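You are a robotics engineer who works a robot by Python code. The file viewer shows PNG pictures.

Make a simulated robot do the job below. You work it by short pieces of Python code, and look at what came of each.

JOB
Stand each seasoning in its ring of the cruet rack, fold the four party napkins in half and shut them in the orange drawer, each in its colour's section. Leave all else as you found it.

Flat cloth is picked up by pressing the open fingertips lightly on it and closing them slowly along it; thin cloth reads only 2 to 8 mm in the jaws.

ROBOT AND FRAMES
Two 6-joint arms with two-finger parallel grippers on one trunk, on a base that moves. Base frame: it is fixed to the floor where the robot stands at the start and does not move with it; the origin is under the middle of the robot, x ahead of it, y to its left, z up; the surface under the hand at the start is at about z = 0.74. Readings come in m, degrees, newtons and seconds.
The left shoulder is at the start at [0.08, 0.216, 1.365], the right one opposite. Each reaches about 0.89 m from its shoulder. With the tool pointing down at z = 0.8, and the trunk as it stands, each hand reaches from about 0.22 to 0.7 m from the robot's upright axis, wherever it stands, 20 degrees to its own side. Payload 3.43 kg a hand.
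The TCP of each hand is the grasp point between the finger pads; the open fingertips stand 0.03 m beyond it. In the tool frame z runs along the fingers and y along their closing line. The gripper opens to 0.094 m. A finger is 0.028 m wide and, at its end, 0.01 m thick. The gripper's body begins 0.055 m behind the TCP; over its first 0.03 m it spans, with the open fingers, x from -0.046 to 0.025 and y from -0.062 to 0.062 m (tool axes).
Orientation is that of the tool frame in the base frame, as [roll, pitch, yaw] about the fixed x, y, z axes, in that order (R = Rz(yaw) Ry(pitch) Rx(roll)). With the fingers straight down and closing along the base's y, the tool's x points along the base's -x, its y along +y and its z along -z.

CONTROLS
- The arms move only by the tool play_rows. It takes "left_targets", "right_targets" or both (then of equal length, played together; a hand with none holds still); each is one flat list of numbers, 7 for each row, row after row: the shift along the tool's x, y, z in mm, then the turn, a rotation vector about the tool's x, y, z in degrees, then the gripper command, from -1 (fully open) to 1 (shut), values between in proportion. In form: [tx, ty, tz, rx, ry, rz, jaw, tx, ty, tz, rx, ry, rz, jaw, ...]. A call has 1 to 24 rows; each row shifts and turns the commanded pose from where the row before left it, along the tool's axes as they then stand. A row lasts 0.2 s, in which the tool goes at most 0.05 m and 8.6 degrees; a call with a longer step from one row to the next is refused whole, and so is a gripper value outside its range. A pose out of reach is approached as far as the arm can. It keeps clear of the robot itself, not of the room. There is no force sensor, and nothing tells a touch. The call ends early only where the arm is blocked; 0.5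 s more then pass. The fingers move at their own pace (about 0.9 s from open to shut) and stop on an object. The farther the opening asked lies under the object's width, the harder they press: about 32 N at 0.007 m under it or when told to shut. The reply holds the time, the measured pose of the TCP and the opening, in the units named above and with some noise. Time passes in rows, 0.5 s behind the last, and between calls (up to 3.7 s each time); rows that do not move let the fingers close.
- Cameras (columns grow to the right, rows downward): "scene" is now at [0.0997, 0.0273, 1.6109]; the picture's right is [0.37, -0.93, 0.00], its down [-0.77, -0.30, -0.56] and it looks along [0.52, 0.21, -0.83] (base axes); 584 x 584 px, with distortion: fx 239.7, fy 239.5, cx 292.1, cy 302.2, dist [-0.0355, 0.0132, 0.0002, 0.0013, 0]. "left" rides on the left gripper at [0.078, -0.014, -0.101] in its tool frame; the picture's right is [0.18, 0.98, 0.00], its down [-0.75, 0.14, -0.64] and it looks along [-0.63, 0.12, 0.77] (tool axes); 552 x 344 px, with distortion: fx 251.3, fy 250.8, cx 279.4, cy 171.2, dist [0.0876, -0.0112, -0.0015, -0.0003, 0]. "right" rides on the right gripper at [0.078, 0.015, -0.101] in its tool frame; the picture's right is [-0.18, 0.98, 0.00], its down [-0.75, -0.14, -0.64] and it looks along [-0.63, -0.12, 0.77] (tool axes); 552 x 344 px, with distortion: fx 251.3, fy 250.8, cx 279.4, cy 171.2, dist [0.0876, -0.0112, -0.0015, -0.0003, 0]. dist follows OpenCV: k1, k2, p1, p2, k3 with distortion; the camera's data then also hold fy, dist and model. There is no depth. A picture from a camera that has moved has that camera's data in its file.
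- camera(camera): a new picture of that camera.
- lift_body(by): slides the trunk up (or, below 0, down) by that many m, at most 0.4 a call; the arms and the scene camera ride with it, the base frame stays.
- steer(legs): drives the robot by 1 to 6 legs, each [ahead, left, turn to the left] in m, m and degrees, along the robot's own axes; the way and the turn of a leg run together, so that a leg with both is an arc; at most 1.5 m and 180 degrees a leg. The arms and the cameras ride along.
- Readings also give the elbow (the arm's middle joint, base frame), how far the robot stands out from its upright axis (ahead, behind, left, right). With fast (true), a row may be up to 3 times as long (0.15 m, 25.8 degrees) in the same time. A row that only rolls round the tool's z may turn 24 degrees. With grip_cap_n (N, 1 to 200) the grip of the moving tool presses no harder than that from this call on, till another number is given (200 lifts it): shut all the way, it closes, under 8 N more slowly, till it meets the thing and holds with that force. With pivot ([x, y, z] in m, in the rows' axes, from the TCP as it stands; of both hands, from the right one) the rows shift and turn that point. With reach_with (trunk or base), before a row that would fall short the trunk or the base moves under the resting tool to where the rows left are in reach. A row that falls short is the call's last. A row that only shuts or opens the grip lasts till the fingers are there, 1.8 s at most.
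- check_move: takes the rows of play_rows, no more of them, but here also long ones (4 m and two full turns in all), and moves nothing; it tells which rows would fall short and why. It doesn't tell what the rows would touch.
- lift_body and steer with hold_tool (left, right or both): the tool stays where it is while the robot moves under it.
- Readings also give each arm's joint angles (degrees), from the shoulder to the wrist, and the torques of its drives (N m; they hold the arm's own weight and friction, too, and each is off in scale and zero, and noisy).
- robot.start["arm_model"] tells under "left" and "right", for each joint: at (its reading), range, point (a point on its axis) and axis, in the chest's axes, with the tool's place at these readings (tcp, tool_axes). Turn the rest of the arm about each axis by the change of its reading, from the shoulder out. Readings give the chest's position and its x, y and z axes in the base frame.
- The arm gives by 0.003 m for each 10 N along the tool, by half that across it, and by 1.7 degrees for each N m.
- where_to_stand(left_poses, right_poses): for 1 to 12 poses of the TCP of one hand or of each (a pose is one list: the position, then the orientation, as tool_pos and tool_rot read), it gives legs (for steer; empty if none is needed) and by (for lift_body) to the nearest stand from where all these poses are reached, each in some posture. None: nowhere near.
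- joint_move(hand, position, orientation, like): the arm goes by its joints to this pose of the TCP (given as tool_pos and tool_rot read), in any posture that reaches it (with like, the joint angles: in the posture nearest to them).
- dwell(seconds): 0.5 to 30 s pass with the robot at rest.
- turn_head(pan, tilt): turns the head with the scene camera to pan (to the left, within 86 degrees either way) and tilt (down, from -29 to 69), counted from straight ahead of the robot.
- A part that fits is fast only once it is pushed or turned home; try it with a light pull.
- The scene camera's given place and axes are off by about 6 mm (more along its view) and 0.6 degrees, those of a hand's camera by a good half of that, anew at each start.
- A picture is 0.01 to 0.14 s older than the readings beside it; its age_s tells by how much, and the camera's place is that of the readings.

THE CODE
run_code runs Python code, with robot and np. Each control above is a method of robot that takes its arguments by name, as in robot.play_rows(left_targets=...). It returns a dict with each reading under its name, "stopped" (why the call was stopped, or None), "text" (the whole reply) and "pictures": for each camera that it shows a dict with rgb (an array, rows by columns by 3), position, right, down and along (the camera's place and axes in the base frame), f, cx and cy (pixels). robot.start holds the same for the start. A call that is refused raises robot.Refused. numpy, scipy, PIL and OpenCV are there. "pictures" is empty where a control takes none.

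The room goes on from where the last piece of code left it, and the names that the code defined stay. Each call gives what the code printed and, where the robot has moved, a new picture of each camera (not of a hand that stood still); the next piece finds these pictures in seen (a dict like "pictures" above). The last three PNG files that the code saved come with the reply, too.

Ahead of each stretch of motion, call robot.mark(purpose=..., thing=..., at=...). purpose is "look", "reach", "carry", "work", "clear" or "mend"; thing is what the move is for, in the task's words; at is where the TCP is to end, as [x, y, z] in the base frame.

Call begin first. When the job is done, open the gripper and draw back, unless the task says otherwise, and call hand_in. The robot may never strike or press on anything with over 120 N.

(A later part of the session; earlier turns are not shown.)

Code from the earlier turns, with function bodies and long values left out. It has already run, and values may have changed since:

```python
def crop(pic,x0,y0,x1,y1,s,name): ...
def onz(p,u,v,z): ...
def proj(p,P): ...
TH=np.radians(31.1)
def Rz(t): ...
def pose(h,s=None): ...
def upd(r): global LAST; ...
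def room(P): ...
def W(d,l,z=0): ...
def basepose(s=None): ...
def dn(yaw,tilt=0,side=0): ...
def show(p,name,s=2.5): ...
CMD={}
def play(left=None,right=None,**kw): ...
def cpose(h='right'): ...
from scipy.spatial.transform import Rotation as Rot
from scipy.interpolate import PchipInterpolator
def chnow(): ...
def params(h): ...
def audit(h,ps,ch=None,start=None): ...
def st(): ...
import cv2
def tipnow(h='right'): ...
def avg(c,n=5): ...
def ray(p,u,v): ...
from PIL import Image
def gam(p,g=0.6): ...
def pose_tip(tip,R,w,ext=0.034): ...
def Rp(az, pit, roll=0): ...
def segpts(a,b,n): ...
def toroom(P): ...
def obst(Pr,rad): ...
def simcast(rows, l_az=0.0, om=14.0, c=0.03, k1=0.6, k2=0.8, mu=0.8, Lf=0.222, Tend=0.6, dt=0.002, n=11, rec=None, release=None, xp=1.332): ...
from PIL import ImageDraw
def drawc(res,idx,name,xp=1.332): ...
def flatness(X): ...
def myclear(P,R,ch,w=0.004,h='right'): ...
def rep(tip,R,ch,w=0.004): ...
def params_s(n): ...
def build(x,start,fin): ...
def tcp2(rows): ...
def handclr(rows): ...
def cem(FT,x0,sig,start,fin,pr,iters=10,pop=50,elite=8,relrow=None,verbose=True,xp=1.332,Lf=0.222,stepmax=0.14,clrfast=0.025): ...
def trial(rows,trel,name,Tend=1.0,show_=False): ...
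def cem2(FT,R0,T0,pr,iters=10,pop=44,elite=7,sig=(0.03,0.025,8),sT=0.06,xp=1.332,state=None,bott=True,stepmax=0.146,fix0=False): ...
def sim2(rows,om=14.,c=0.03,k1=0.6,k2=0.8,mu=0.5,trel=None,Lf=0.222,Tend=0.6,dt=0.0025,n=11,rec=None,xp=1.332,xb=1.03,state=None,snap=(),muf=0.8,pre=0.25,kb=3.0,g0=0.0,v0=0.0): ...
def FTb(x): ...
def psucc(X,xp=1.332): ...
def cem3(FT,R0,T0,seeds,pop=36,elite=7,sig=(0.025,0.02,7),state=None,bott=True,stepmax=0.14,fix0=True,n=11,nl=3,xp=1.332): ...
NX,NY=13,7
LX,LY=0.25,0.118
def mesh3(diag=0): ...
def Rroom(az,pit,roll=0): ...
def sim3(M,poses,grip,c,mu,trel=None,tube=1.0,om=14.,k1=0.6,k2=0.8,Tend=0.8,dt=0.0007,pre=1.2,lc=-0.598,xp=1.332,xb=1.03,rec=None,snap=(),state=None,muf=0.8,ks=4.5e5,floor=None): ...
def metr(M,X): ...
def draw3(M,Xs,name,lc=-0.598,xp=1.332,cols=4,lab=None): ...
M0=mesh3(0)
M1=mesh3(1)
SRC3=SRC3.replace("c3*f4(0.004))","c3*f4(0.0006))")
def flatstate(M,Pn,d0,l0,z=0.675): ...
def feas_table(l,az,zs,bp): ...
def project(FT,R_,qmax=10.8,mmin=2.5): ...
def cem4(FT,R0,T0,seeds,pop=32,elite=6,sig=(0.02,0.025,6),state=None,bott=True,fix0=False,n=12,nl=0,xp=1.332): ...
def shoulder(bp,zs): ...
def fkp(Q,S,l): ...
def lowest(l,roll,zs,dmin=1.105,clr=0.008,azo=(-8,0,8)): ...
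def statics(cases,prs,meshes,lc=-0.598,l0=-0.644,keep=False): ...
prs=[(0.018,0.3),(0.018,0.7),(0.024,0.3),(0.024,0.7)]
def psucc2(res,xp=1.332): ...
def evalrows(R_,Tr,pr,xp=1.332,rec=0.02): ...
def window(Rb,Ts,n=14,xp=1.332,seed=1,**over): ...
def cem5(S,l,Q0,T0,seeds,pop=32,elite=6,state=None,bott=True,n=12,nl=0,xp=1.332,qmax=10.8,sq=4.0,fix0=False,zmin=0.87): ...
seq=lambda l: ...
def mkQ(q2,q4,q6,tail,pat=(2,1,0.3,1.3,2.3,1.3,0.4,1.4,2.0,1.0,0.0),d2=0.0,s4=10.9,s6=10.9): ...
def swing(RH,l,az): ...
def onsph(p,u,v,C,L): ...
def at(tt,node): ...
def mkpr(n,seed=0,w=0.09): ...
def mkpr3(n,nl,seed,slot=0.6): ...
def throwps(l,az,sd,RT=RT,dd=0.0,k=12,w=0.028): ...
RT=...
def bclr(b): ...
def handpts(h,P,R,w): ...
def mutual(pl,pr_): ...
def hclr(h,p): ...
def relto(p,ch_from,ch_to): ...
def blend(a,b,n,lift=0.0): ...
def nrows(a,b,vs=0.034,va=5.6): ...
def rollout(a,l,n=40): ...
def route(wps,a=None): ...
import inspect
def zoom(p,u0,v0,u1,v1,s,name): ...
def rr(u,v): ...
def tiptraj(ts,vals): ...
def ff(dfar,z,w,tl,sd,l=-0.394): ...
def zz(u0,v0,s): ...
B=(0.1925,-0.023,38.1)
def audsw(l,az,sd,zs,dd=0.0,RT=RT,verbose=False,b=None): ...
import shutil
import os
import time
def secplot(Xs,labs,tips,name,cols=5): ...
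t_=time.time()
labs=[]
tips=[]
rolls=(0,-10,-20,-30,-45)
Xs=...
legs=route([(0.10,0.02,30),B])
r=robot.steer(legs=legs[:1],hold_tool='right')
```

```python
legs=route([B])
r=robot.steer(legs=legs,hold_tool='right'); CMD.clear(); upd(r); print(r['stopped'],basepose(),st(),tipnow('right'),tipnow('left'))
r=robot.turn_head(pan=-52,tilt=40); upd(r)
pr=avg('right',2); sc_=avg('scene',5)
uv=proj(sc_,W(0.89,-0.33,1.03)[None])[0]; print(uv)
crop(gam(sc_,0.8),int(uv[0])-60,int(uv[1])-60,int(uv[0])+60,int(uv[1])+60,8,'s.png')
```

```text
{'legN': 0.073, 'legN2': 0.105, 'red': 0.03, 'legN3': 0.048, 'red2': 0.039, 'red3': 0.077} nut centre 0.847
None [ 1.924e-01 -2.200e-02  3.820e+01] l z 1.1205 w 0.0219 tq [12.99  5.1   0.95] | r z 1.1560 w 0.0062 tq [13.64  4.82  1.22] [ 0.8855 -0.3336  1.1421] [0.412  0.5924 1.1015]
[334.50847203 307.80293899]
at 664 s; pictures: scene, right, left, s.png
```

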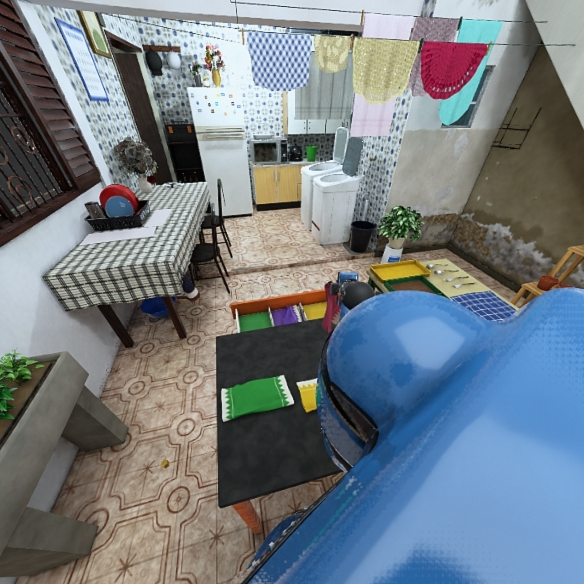

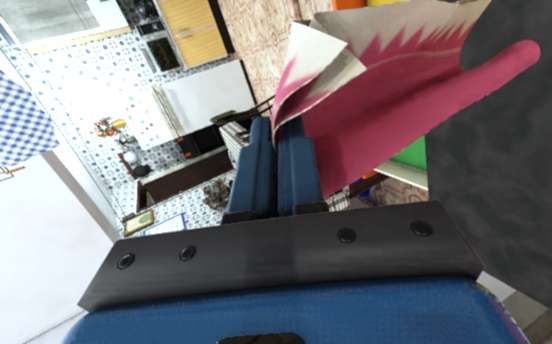

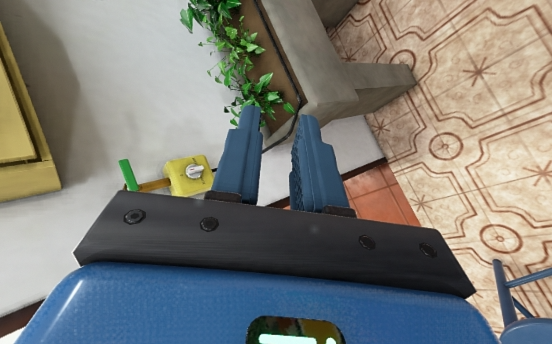

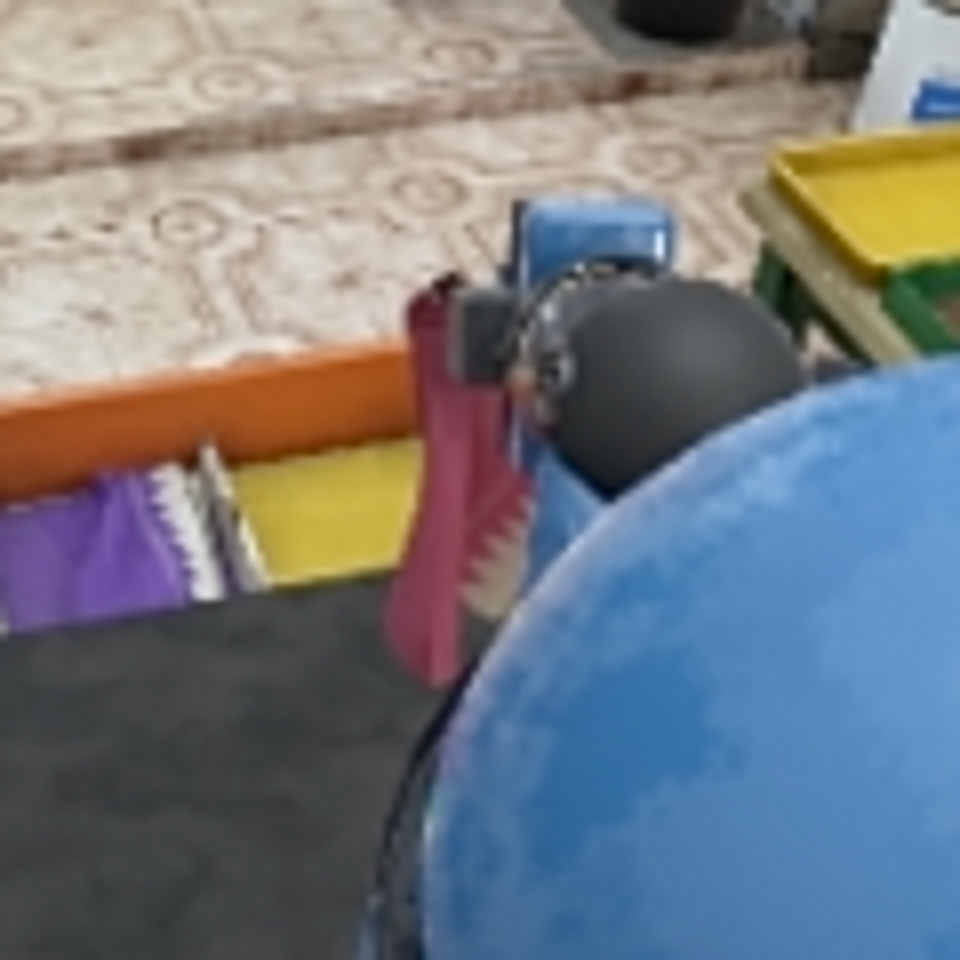

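```python
ch=chnow()
for d_ in (0.90,0.95,0.99):
  for z_ in (1.05,1.08):
    for tl,sd in ((-15,-5),(-15,-15),(-20,-25)):
        print(d_,z_,tl,sd,rep((d_,-0.36,z_),dn(72,tl,sd),ch))
```

```text
0.9 1.05 -15 -5 m-10.5 arm 0.247 table hand 0.181 purple q [  55.   43.    0.   89.  -19. -126. -100.]
0.9 1.05 -15 -15 m -5.0 arm 0.222 table hand 0.180 purple q [  55.   37.    0.   99.  -18. -120.  -98.]
0.9 1.05 -20 -25 m  3.3 arm 0.197 table hand 0.179 purple q [  52.   31.    0.  106.  -23. -112.  -95.]
0.9 1.08 -15 -5 m-13.9 arm 0.262 table hand 0.201 purple q [  55.   46.    0.   90.  -20. -129. -101.]
0.9 1.08 -15 -15 m -8.6 arm 0.236 table hand 0.199 purple q [  55.   40.    0.   99.  -18. -124.  -99.]
0.9 1.08 -20 -25 m -0.6 arm 0.210 table hand 0.199 purple q [  52.   34.    0.  107.  -24. -116.  -97.]
0.95 1.05 -15 -5 m -4.0 arm 0.282 table hand 0.203 purple q [  54.   50.    0.   75.  -17. -119.  -96.]
0.95 1.05 -15 -15 m  0.7 arm 0.250 table hand 0.201 purple q [  53.   43.    0.   86.  -17. -114.  -95.]
0.95 1.05 -20 -25 m  8.1 arm 0.222 table hand 0.201 purple q [  51.   37.    0.   94.  -23. -107.  -92.]
0.95 1.08 -15 -5 m -7.1 arm 0.296 table hand 0.221 purple q [  54.   52.    0.   75.  -18. -122.  -97.]
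0.95 1.08 -15 -15 m -2.7 arm 0.264 table hand 0.219 purple q [  53.   46.    0.   87.  -18. -118.  -96.]
0.95 1.08 -20 -25 m  4.5 arm 0.235 table hand 0.219 purple q [  51.   40.    0.   95.  -24. -110.  -94.]
0.99 1.05 -15 -5 m  2.7 arm 0.314 purple hand 0.216 teal q [  53.   56.    0.   61.  -17. -112.  -93.]
0.99 1.05 -15 -15 m  6.1 arm 0.279 table hand 0.214 teal q [  52.   49.    0.   75.  -17. -109.  -92.]
0.99 1.05 -20 -25 m 12.5 arm 0.246 table hand 0.213 teal q [  50.   43.    0.   84.  -23. -102.  -89.]
0.99 1.08 -15 -5 m -0.4 arm 0.322 purple hand 0.241 teal q [  53.   59.    0.   62.  -17. -115.  -94.]
0.99 1.08 -15 -15 m  2.9 arm 0.292 table hand 0.239 teal q [  52.   52.    0.   75.  -17. -112.  -93.]
0.99 1.08 -20 -25 m  9.2 arm 0.259 table hand 0.238 teal q [  50.   45.    0.   85.  -23. -106.  -91.]
at 664 s; pictures: none, as the robot has not moved
```

```python
p0=tuple(tipnow('right'))+tuple(params('right')[3:])+(0,)
ps=tiptraj([0,6,12],[p0,(0.955,-0.345,1.10,73,-10,-36,0),(0.99,-0.355,1.052,72,-18,-10,0)])
audit('right',ps)
robot.mark(purpose='mend',thing='pink napkin',at=[float(x) for x in ps[-1][0]])
r=play(right=ps+[ps[-1]]*3); print(r['bad'],st())
pr=avg('right',2); sc_=avg('scene',5)
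def scz(P,h=60,s=8,name='s.png'):
    uv=proj(sc_,W(*P)[None])[0]; crop(gam(sc_,0.8),int(uv[0])-h,int(uv[1])-h,int(uv[0])+h,int(uv[1])+h,s,name); return int(uv[0])-h,int(uv[1])-h
print(scz((0.99,-0.355,0.97))); show(gam(pr,0.7),'r.png')
```

```text
right 12 rows; step 0.016 m 4.8 deg; margin (4.0, 'q6', 11) end q [  51.   53.    0.   68.  -20. -111.  -92.]
False l z 1.1196 w 0.0219 tq [13.06  5.36  0.95] | r z 1.0804 w 0.0062 tq [23.67  6.12  0.34]
(269, 242)
at 668 s; pictures: scene, right, s.png, r.png
```

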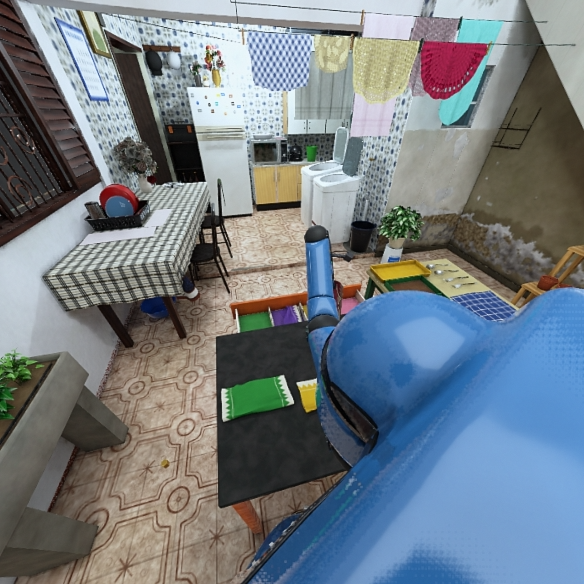

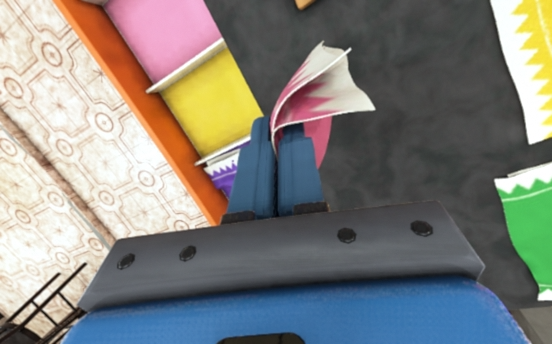

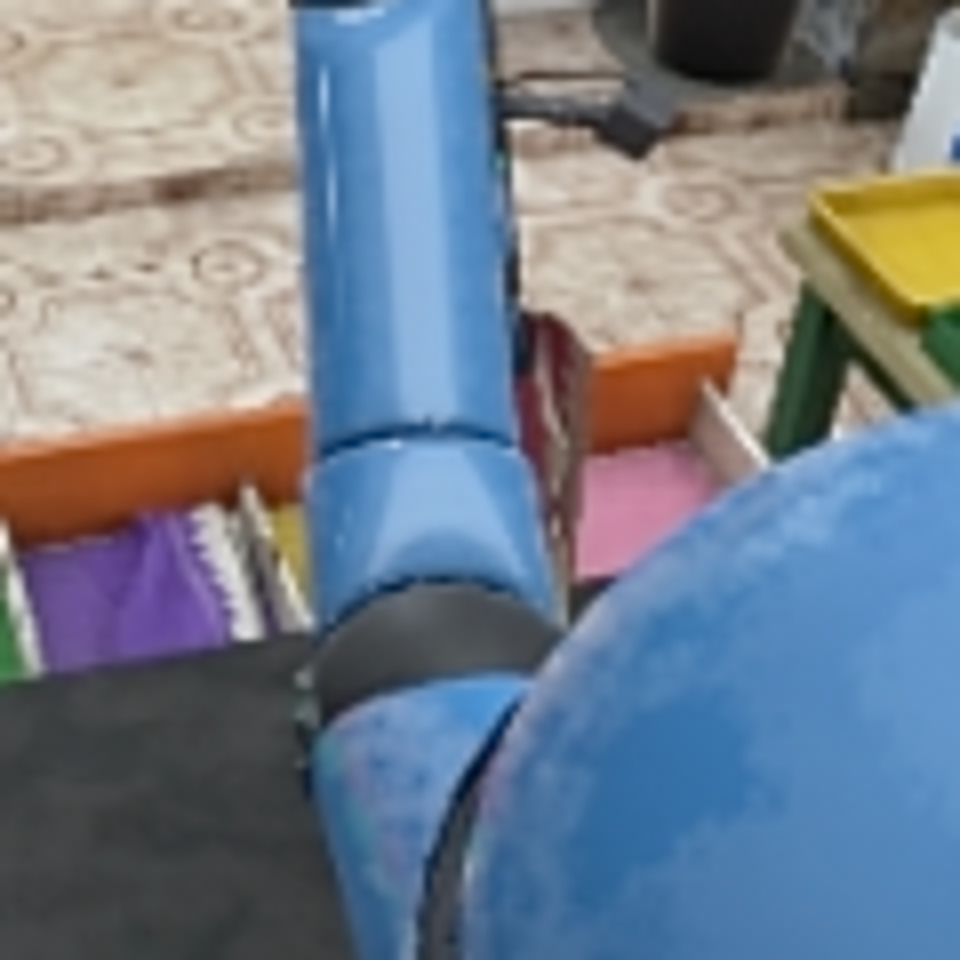

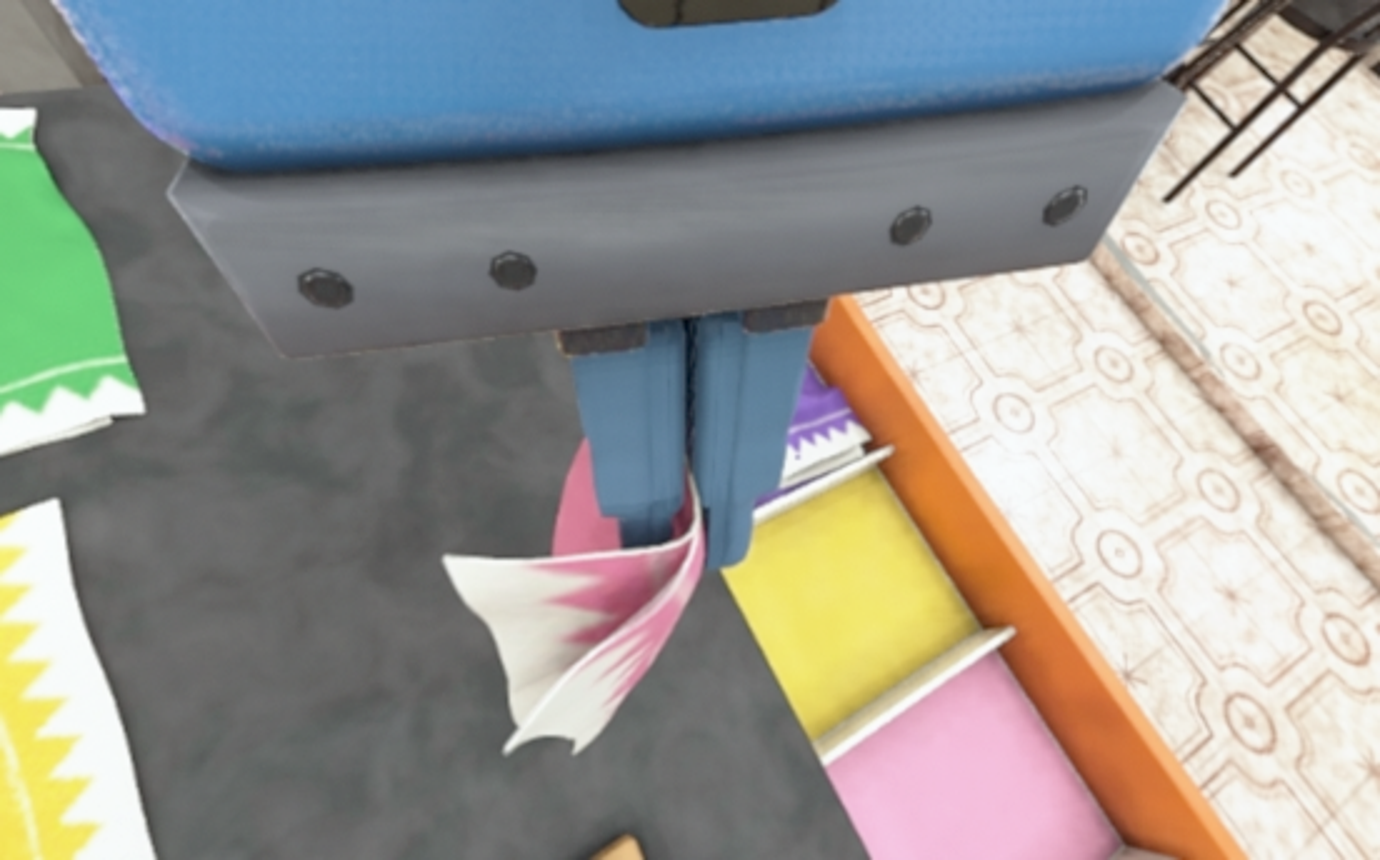

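```python
T0_=np.array(tipnow('right')); im=Image.fromarray(gam(pr,0.7)['rgb']).crop((230,20,400,200)).resize((170*6,180*6),Image.LANCZOS); dr=ImageDraw.Draw(im)
def pp(P): 
    u=proj(pr,W(*P)[None])[0]; return ((u[0]+0.5-230)*6,(u[1]+0.5-20)*6)
wv_=np.array([np.cos(np.radians(72)),np.sin(np.radians(72)),0])
for s_,col in ((-0.055,'blue'),(0,'green'),(0.06,'red')):
    dr.line([pp(T0_+s_*wv_+np.array([0,0,z_])) for z_ in (0,-0.1,-0.22)],fill=col,width=1)
dr.line([pp(T0_+s_*wv_+np.array([0,0,-0.22])) for s_ in (-0.055,0.06)],fill='black',width=1)
im.rotate(180).save('r.png')
```

```text
at 668 s; pictures: r.png
```

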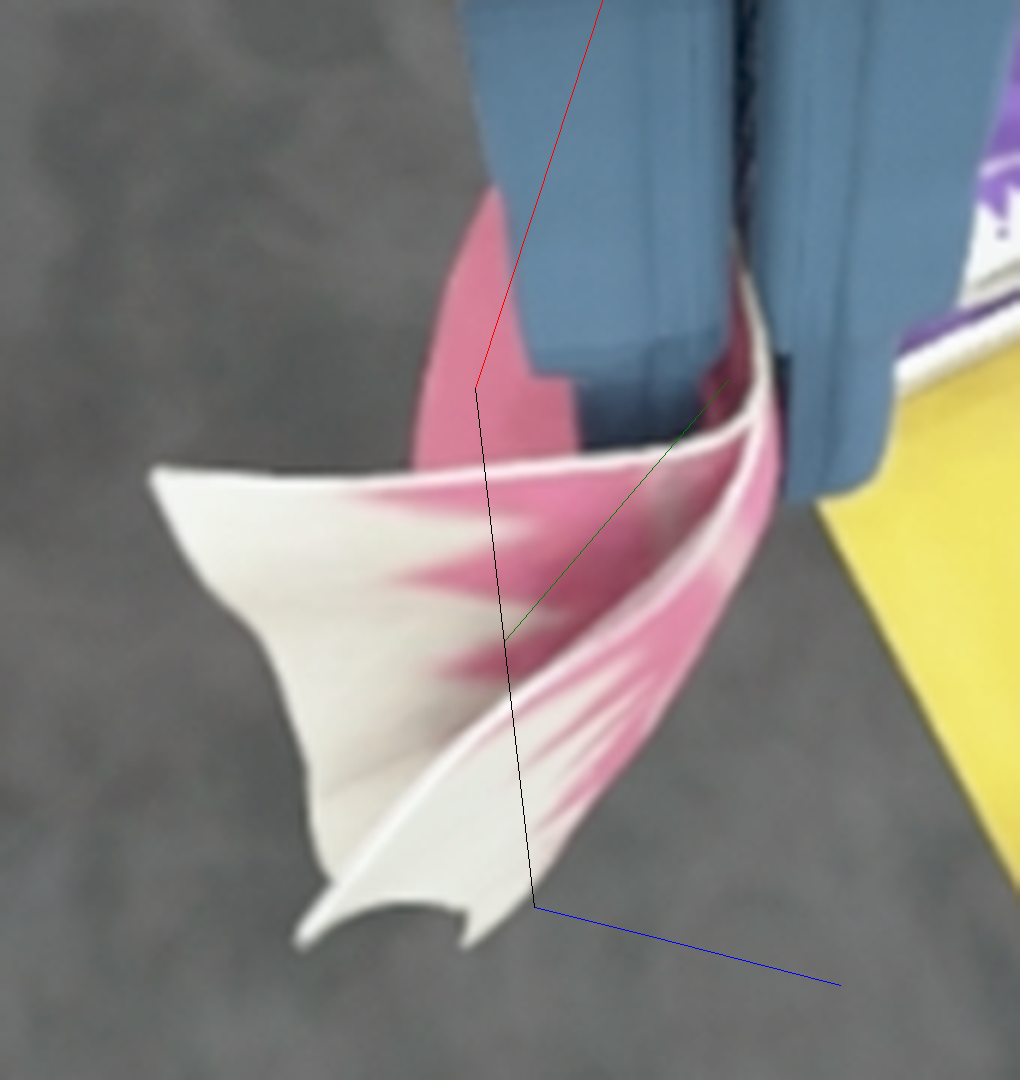

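```python
def Rs(aza,pit,g=18,roll=0): return Rp(aza,pit,roll)@Rot.from_euler('y',g,degrees=True).as_matrix()
def azp(R):
    Rr_=Rz(-TH)@R; z=Rr_[:,2]; az=np.degrees(np.arctan2(z[1],z[0])); pt=np.degrees(-np.arcsin(z[2]))
    return np.round([az,pt,np.degrees(Rot.from_matrix(Rp(az,pt).T@R).as_rotvec()[2])],1)
print(np.degrees(Rot.from_matrix(Rs(-18,80).T@cpose('right')[1]).as_rotvec()), azp(Rs(-12,34)))
f=PchipInterpolator([0,5,11,18],np.array([(0.99,-0.355,1.052,-18,80),(1.012,-0.375,1.085,-16,60),(1.025,-0.46,1.112,-14,40),(1.02,-0.58,1.108,-13,34)]),axis=0)
ps=[pose_tip(tuple(f(i)[:3]),Rs(*f(i)[3:]),0,0.03) for i in range(1,19)]
audit('right',ps); print(min(hclr('right',p) for p in ps))
```

```text
[0. 0. 0.] [-33.4  32.1 -11.8]
right 18 rows; step 0.019 m 4.3 deg; margin (5.8, 'q6', 0) end q [  73.   44.    0.   77.    0.  -63. -102.]
(0.183, 'green')
at 668 s; pictures: none, as the robot has not moved
```

```python
robot.mark(purpose='carry',thing='pink napkin',at=[float(x) for x in ps[-1][0]])
r=play(right=ps+[ps[-1]]*4); print(r['bad'],st())
pr=avg('right',2); sc_=avg('scene',5)
print(scz((1.02,-0.58,1.0))); show(gam(pr,0.7),'r.png')
```

```text
False l z 1.1196 w 0.0219 tq [13.11  5.12  0.93] | r z 1.1248 w 0.0062 tq [24.08  7.06  1.15]
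(316, 224)
at 673 s; pictures: scene, right, s.png, r.png
```

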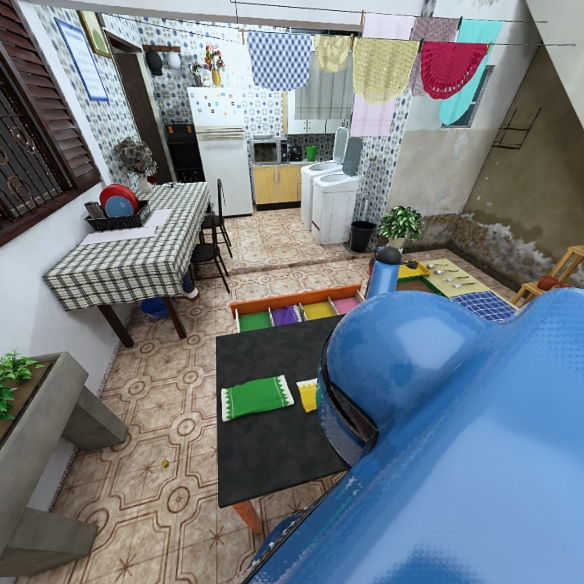

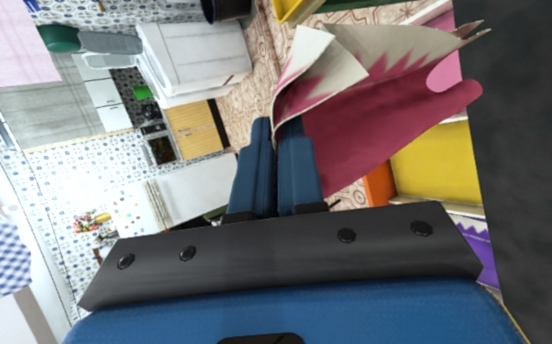

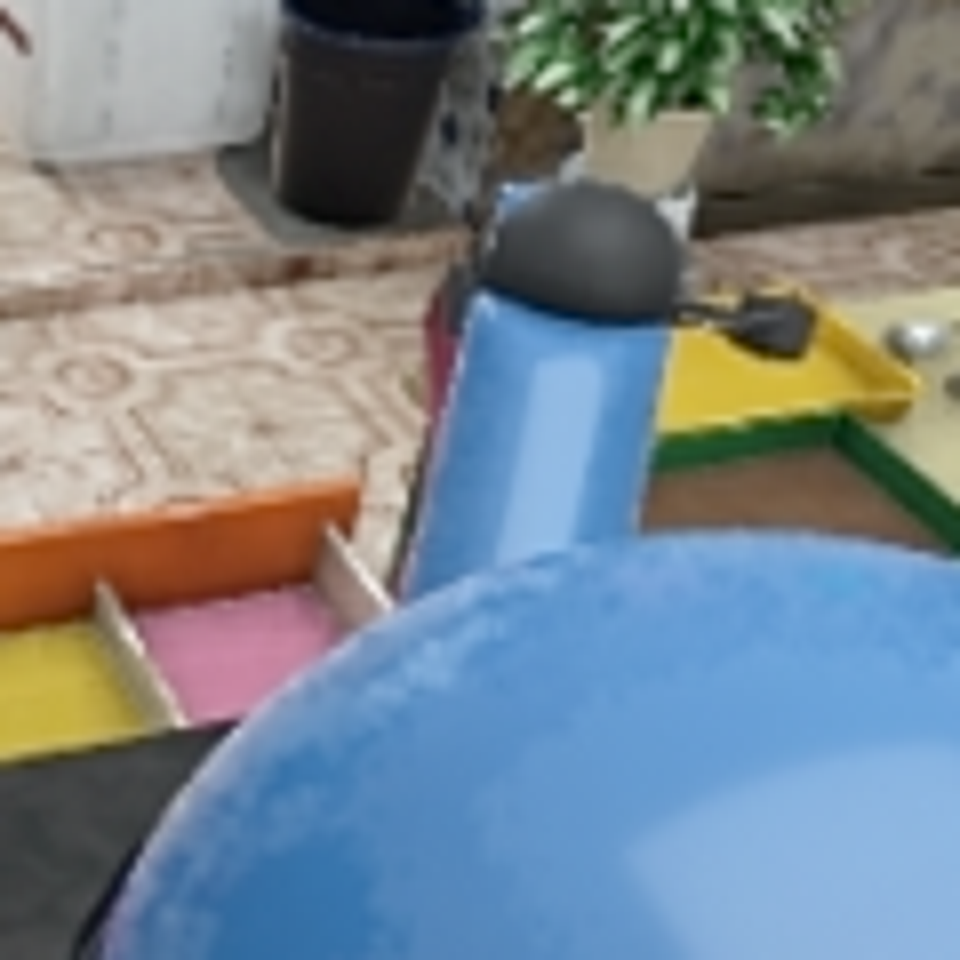

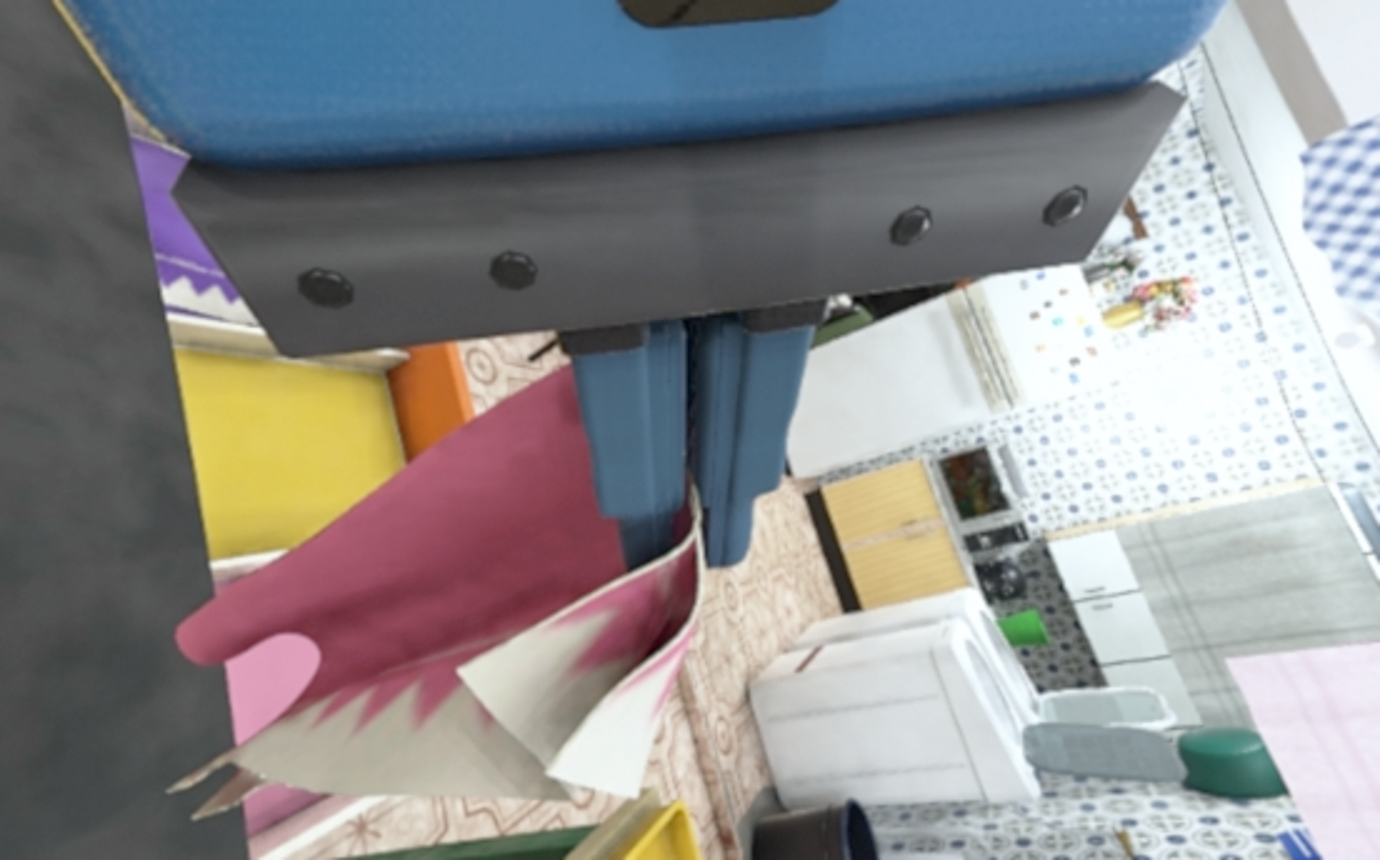

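```python
ch=chnow()
for pt in (10,0,-15,-30):
    for z_ in (1.15,1.22,1.28):
        print(pt,z_,azp(Rs(-13,pt)),rep((1.03,-0.58,z_),Rs(-13,pt),ch))
```

```text
10 1.15 [-31.3   9.5  -3.1] m 32.8 arm 0.191 purple hand 0.184 purple q [ 74.  38.   0.  81.   7. -38. -99.]
10 1.22 [-31.3   9.5  -3.1] m 33.2 arm 0.234 purple hand 0.249 green q [ 74.  43.   0.  85.   6. -48. -98.]
10 1.28 [-31.3   9.5  -3.1] m 33.2 arm 0.257 purple hand 0.304 green q [ 74.  48.   0.  86.   5. -55. -97.]
0 1.15 [-31.   0.  -0.] m 30.3 arm 0.162 purple hand 0.158 purple q [  74.   35.    0.   79.   12.  -24. -101.]
0 1.22 [-31.   0.  -0.] m 33.0 arm 0.212 purple hand 0.225 purple q [ 74.  39.   0.  84.   9. -34. -97.]
0 1.28 [-31.   0.  -0.] m 33.0 arm 0.244 purple hand 0.284 green q [ 74.  44.   0.  87.   7. -41. -96.]
-15 1.15 [-31.6 -14.2   4.7] m -3.5 arm 0.105 purple hand 0.118 green q [ 74.  34.   0.  70. 100.  -4. 176.]
-15 1.22 [-31.6 -14.2   4.7] m 29.4 arm 0.171 purple hand 0.186 green q [  74.   37.    0.   78.   21.  -11. -105.]
-15 1.28 [-31.6 -14.2   4.7] m 33.3 arm 0.213 purple hand 0.246 green q [ 74.  40.   0.  82.  12. -19. -96.]
-30 1.15 [-33.6 -28.4  10.1] m-14.0 arm 0.057 purple hand 0.091 green q [ 73.  38.   0.  52. 178. -28. 102.]
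-30 1.22 [-33.6 -28.4  10.1] m-12.4 arm 0.123 purple hand 0.153 green q [ 73.  38.   0.  65. 176. -15. 104.]
-30 1.28 [-33.6 -28.4  10.1] m -7.0 arm 0.174 purple hand 0.210 green q [ 73.  41.   0.  72. 171.  -6. 110.]
at 673 s; pictures: none, as the robot has not moved
```

```python
def rspath(ts,vals):
    f=PchipInterpolator(ts,np.array(vals,float),axis=0); return [pose_tip(tuple(f(i)[:3]),Rs(*f(i)[3:]),0,0.03) for i in range(1,int(ts[-1])+1)]
ps=rspath([0,4,9],[(1.02,-0.58,1.108,-13,34,18,0),(1.03,-0.58,1.17,-13,10,18,0),(1.03,-0.58,1.24,-13,-14,18,0)])
audit('right',ps)
robot.mark(purpose='mend',thing='pink napkin',at=[float(x) for x in ps[-1][0]])
r=play(right=ps+[ps[-1]]*3); print(r['bad'],st())
pr=avg('right',2); sc_=avg('scene',5)
print(scz((1.03,-0.58,1.14))); show(gam(pr,0.7),'r.png')
```

```text
right 9 rows; step 0.013 m 6.4 deg; margin (30.9, 'q4', 0) end q [ 74.  38.   0.  80.  15. -15. -99.]
False l z 1.1196 w 0.0219 tq [13.28  4.93  0.92] | r z 1.2360 w 0.0062 tq [22.66  6.87  1.37]
(323, 193)
at 675 s; pictures: scene, right, s.png, r.png
```

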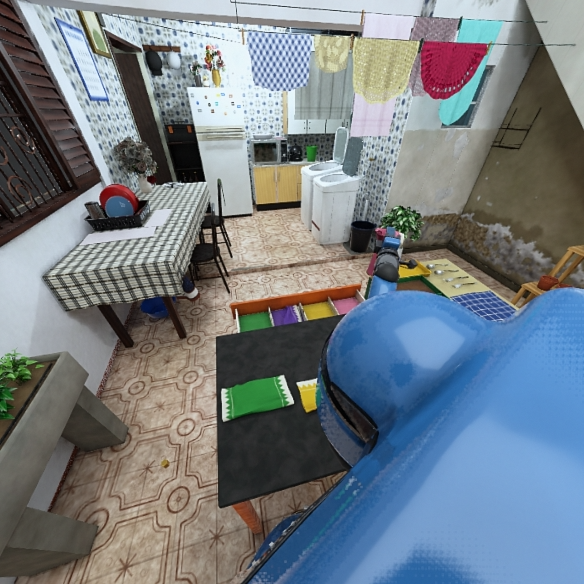

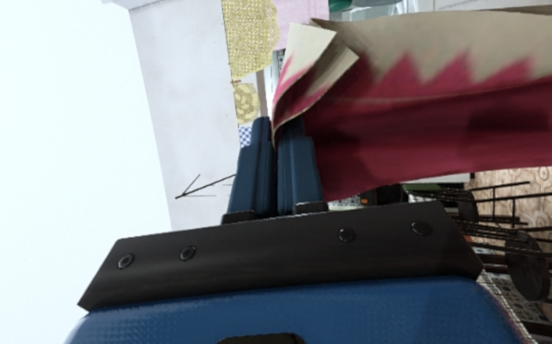

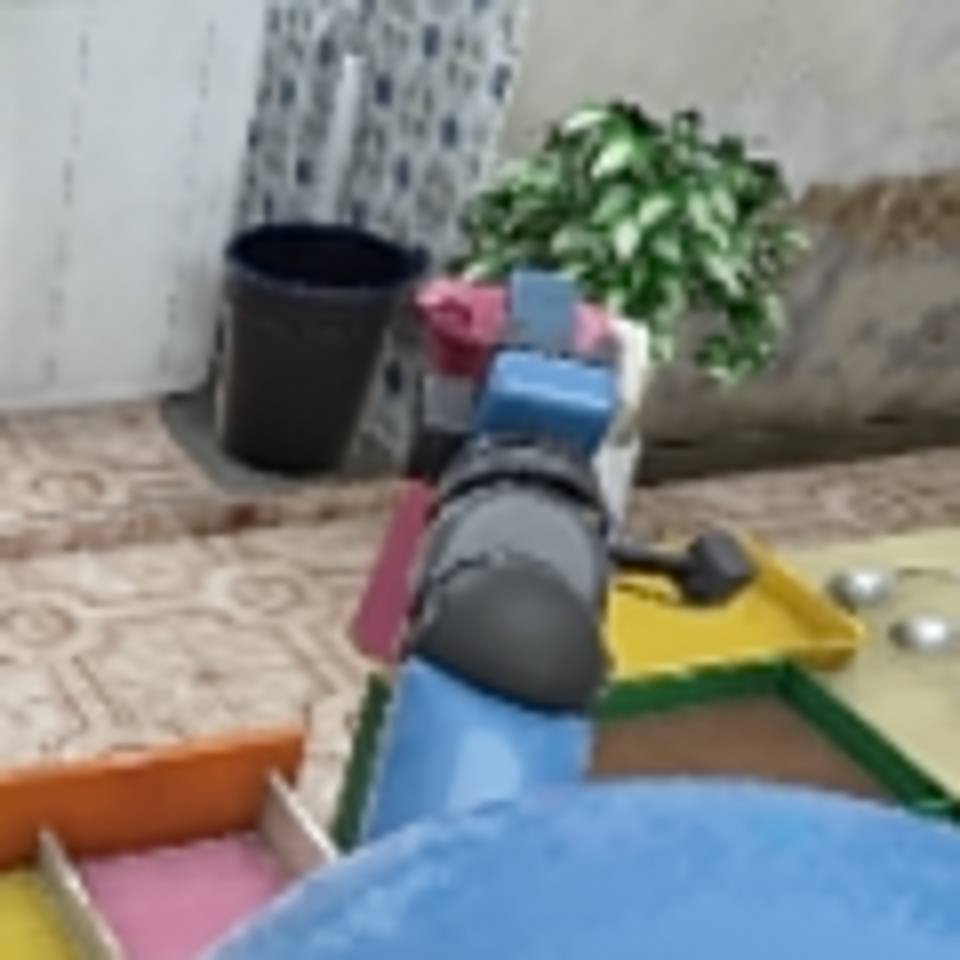

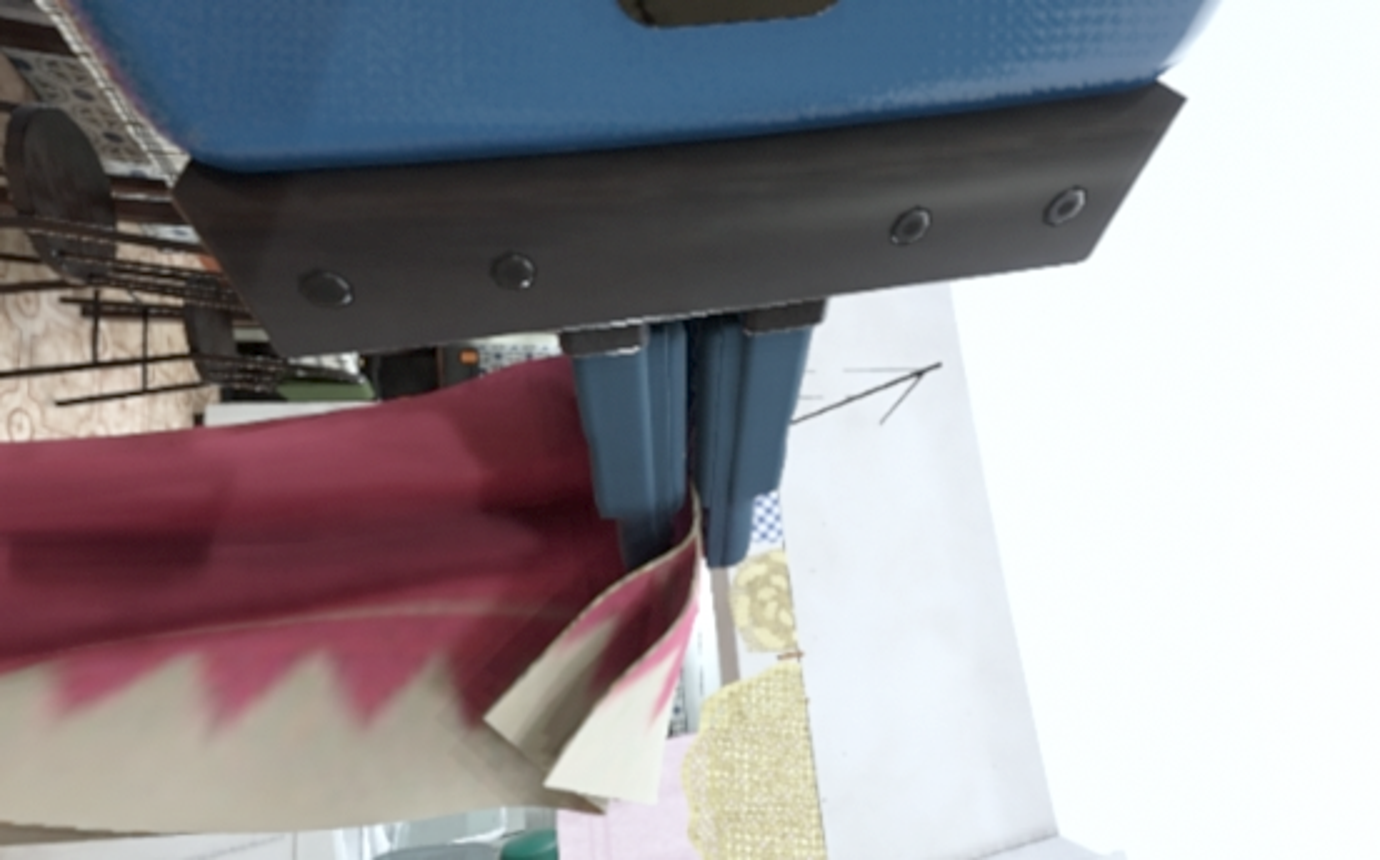

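```python
T0_=np.array(tipnow('right')); print(T0_)
def onzr(p,u,v,z): return room(onz(p,u,v,z))
for u,v in ((352,635),(385,660)):
    for dz in (-0.20,-0.22): print(np.round(onzr(sc_,323+u/8-0.5,193+v/8-0.5,T0_[2]+dz)-T0_,3))
for nm,(u,v) in [('fold',(5,442)),('dark',(5,560)),('line',(5,668)),('open',(5,825))]:
    o=np.array(pr['position']); d_=ray(pr,*rr(u,v)); a=room(o); b=room(o+d_)-a
    print(nm,[np.round(a+b*t-T0_,3).tolist() for t in (0.16,0.19,0.22,0.25)])
```

```text
[ 1.031  -0.5803  1.243 ]
[ 0.029  0.038 -0.2  ]
[ 0.056  0.019 -0.22 ]
[ 0.003  0.032 -0.2  ]
[ 0.029  0.014 -0.22 ]
fold [[-0.007, 0.027, -0.12], [0.019, 0.032, -0.133], [0.046, 0.037, -0.145], [0.073, 0.042, -0.158]]
dark [[-0.005, 0.008, -0.12], [0.022, 0.009, -0.133], [0.049, 0.011, -0.145], [0.077, 0.012, -0.158]]
line [[-0.004, -0.01, -0.119], [0.023, -0.012, -0.132], [0.05, -0.013, -0.144], [0.077, -0.015, -0.157]]
open [[-0.007, -0.033, -0.116], [0.02, -0.039, -0.128], [0.047, -0.045, -0.14], [0.074, -0.051, -0.152]]
at 675 s; pictures: none, as the robot has not moved
```

```python
ns=dict(np=np,cv2=cv2,Image=Image,ImageDraw=ImageDraw,Rz=Rz,TH=TH,Rp=Rp)
s_=SRC3.replace('NX,NY=13,7; LX,LY=0.25,0.118','NX,NY=17,9; LX,LY=0.246,0.116').replace('(sa<0.004)&(sa>-0.05)&(np.abs(sl)<0.0205)','(sa<0.002)&(sa>-0.05)&(np.abs(sl)<0.015)')
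exec(s_,ns); MF=[ns['mesh3'](k) for k in (0,1,2)]
def secplot(Xs,labs,tips,name,cols=5,nx=17,ny=9):
    ims=[]
    for x,lab,tp in zip(Xs,labs,tips):
        im=Image.new('RGB',(240,200),'white'); dr=ImageDraw.Draw(im); g=x.reshape(nx,ny,3)-tp
        f=lambda p:(120-p[1]*1100,120-p[0]*1100)
        for i,col in ((1,'gray'),(nx//2,'green'),(nx-1,'red')):
            dr.line([f(p) for p in g[i]],fill=col,width=2); dr.ellipse([f(g[i,-1])[0]-3,f(g[i,-1])[1]-3,f(g[i,-1])[0]+3,f(g[i,-1])[1]+3],fill=col)
        dr.ellipse([117,117,123,123],fill='black'); dr.text((3,3),lab,fill='black'); ims.append(im)
    Wd_=Image.new('RGB',(240*cols,200*((len(ims)+cols-1)//cols)),'white')
    for j,im in enumerate(ims): Wd_.paste(im,(240*(j%cols),200*(j//cols)))
    Wd_.save(name)
t_=time.time(); Xs=[];labs=[];tips=[]
cs=(0.010,0.013,0.016,0.02,0.025)
for k,Mx in enumerate(MF):
    P_=[];G_=[];C_=[]
    for g_ in ((0.034,0.052,-18),(0.034,0.052,-5)):
        for c_ in cs:
            P_.append([[1.0,-0.5,1.2,-33,32,-12]]*2); G_.append(g_); C_.append(c_); labs.append('M%d c%.3f g%d'%(k,c_,g_[2])); tips.append(np.array([1.0,-0.5,1.2]))
    o_=ns['sim3'](Mx,np.array(P_),np.array(G_),C_,0.6,Tend=0.8,k1=5.0,dt=0.0005,pre=2.0)
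    Xs+=[o_['X'][:,i] for i in range(len(P_))]
secplot(Xs,labs,tips,'m.png'); print(time.time()-t_)
```

```text
23.53225302696228
at 675 s; pictures: m.png
```

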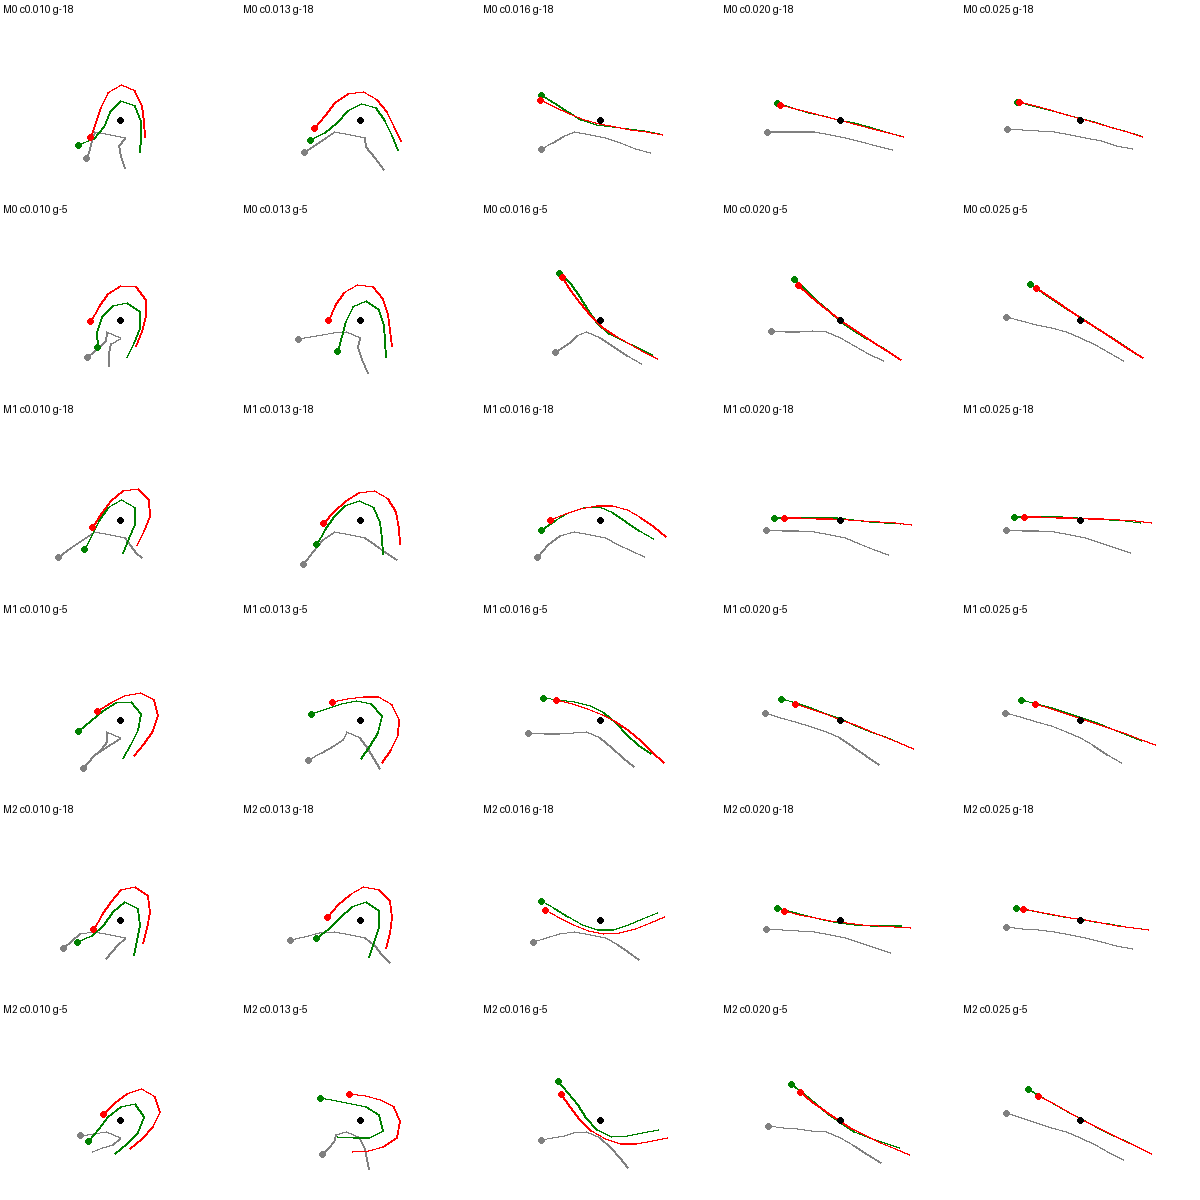

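```python
def poses6(RT_,l,azo=0,roll=-10,sd=0,dd=0):
    o=[]
    for d,z,pt in RT_:
        l_=l+(d-1.11)*np.tan(np.radians(sd)); az=np.degrees(np.arctan2(l_+0.1407,d+dd-0.386))+azo; o.append([d+dd,l_,z,az,pt,roll])
    return np.array(o)
def run3(cases,Mx,Tend=0.0,dt=0.0006,**kw):
    P_=np.array([c['P'] for c in cases]); g=lambda k:np.array([c[k] for c in cases])
    return ns['sim3'](Mx,P_,g('g'),g('c'),g('mu'),trel=g('T')+2/g('om'),om=g('om'),k1=g('k1'),k2=g('k2'),Tend=Tend,dt=dt,pre=1.6,muf=0.6,**kw)
t_=time.time()
cases=[dict(P=poses6(RT,-0.585),g=(0.034,0.052,-18),c=c_,mu=0.6,T=T,om=20.,k1=1.8,k2=1.1) for c_ in (0.012,0.014,0.018) for T in (2.03,2.10,2.17,2.24,2.31)]
o_=run3(cases,MF[1],Tend=0.2,snap=(2.1,2.3,2.4,2.5))
print(np.round(ns['metr'](MF[1],o_['X']),2)); ns['draw3'](MF[1],[o_['X'][:,i] for i in range(len(cases))],'m.png',cols=5,lab=['c%.3f T%.2f'%(c['c'],c['T']) for c in cases]); print(time.time()-t_)
```

```text
[[ 0.94  1.    0.8   0.    1.07  1.32 -0.57]
 [ 0.74  0.66  0.82  0.03  1.1   1.33 -0.57]
 [ 0.75  0.68  0.7   0.02  1.11  1.33 -0.58]
 [ 0.85  0.73  0.93  0.04  1.1   1.33 -0.58]
 [ 0.57  0.42  0.35  0.01  1.1   1.25 -0.59]
 [ 0.88  0.77  1.    0.01  1.07  1.31 -0.57]
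 [ 0.86  0.92  0.7   0.02  1.1   1.33 -0.58]
 [ 0.89  0.94  0.8   0.03  1.1   1.33 -0.58]
 [ 0.91  1.    0.96  0.03  1.06  1.32 -0.57]
 [ 0.52  0.65  0.58  0.04  1.09  1.25 -0.57]
 [ 0.75  0.75  0.75  0.    1.11  1.3  -0.58]
 [ 0.97  1.    0.95  0.03  1.09  1.33 -0.59]
 [ 1.    1.    0.98  0.01  1.08  1.33 -0.59]
 [ 0.86  0.75  0.75  0.02  1.08  1.32 -0.58]
 [ 0.57  0.11  0.15  0.01  1.1   1.25 -0.58]]
16.544522762298584
at 675 s; pictures: m.png
```

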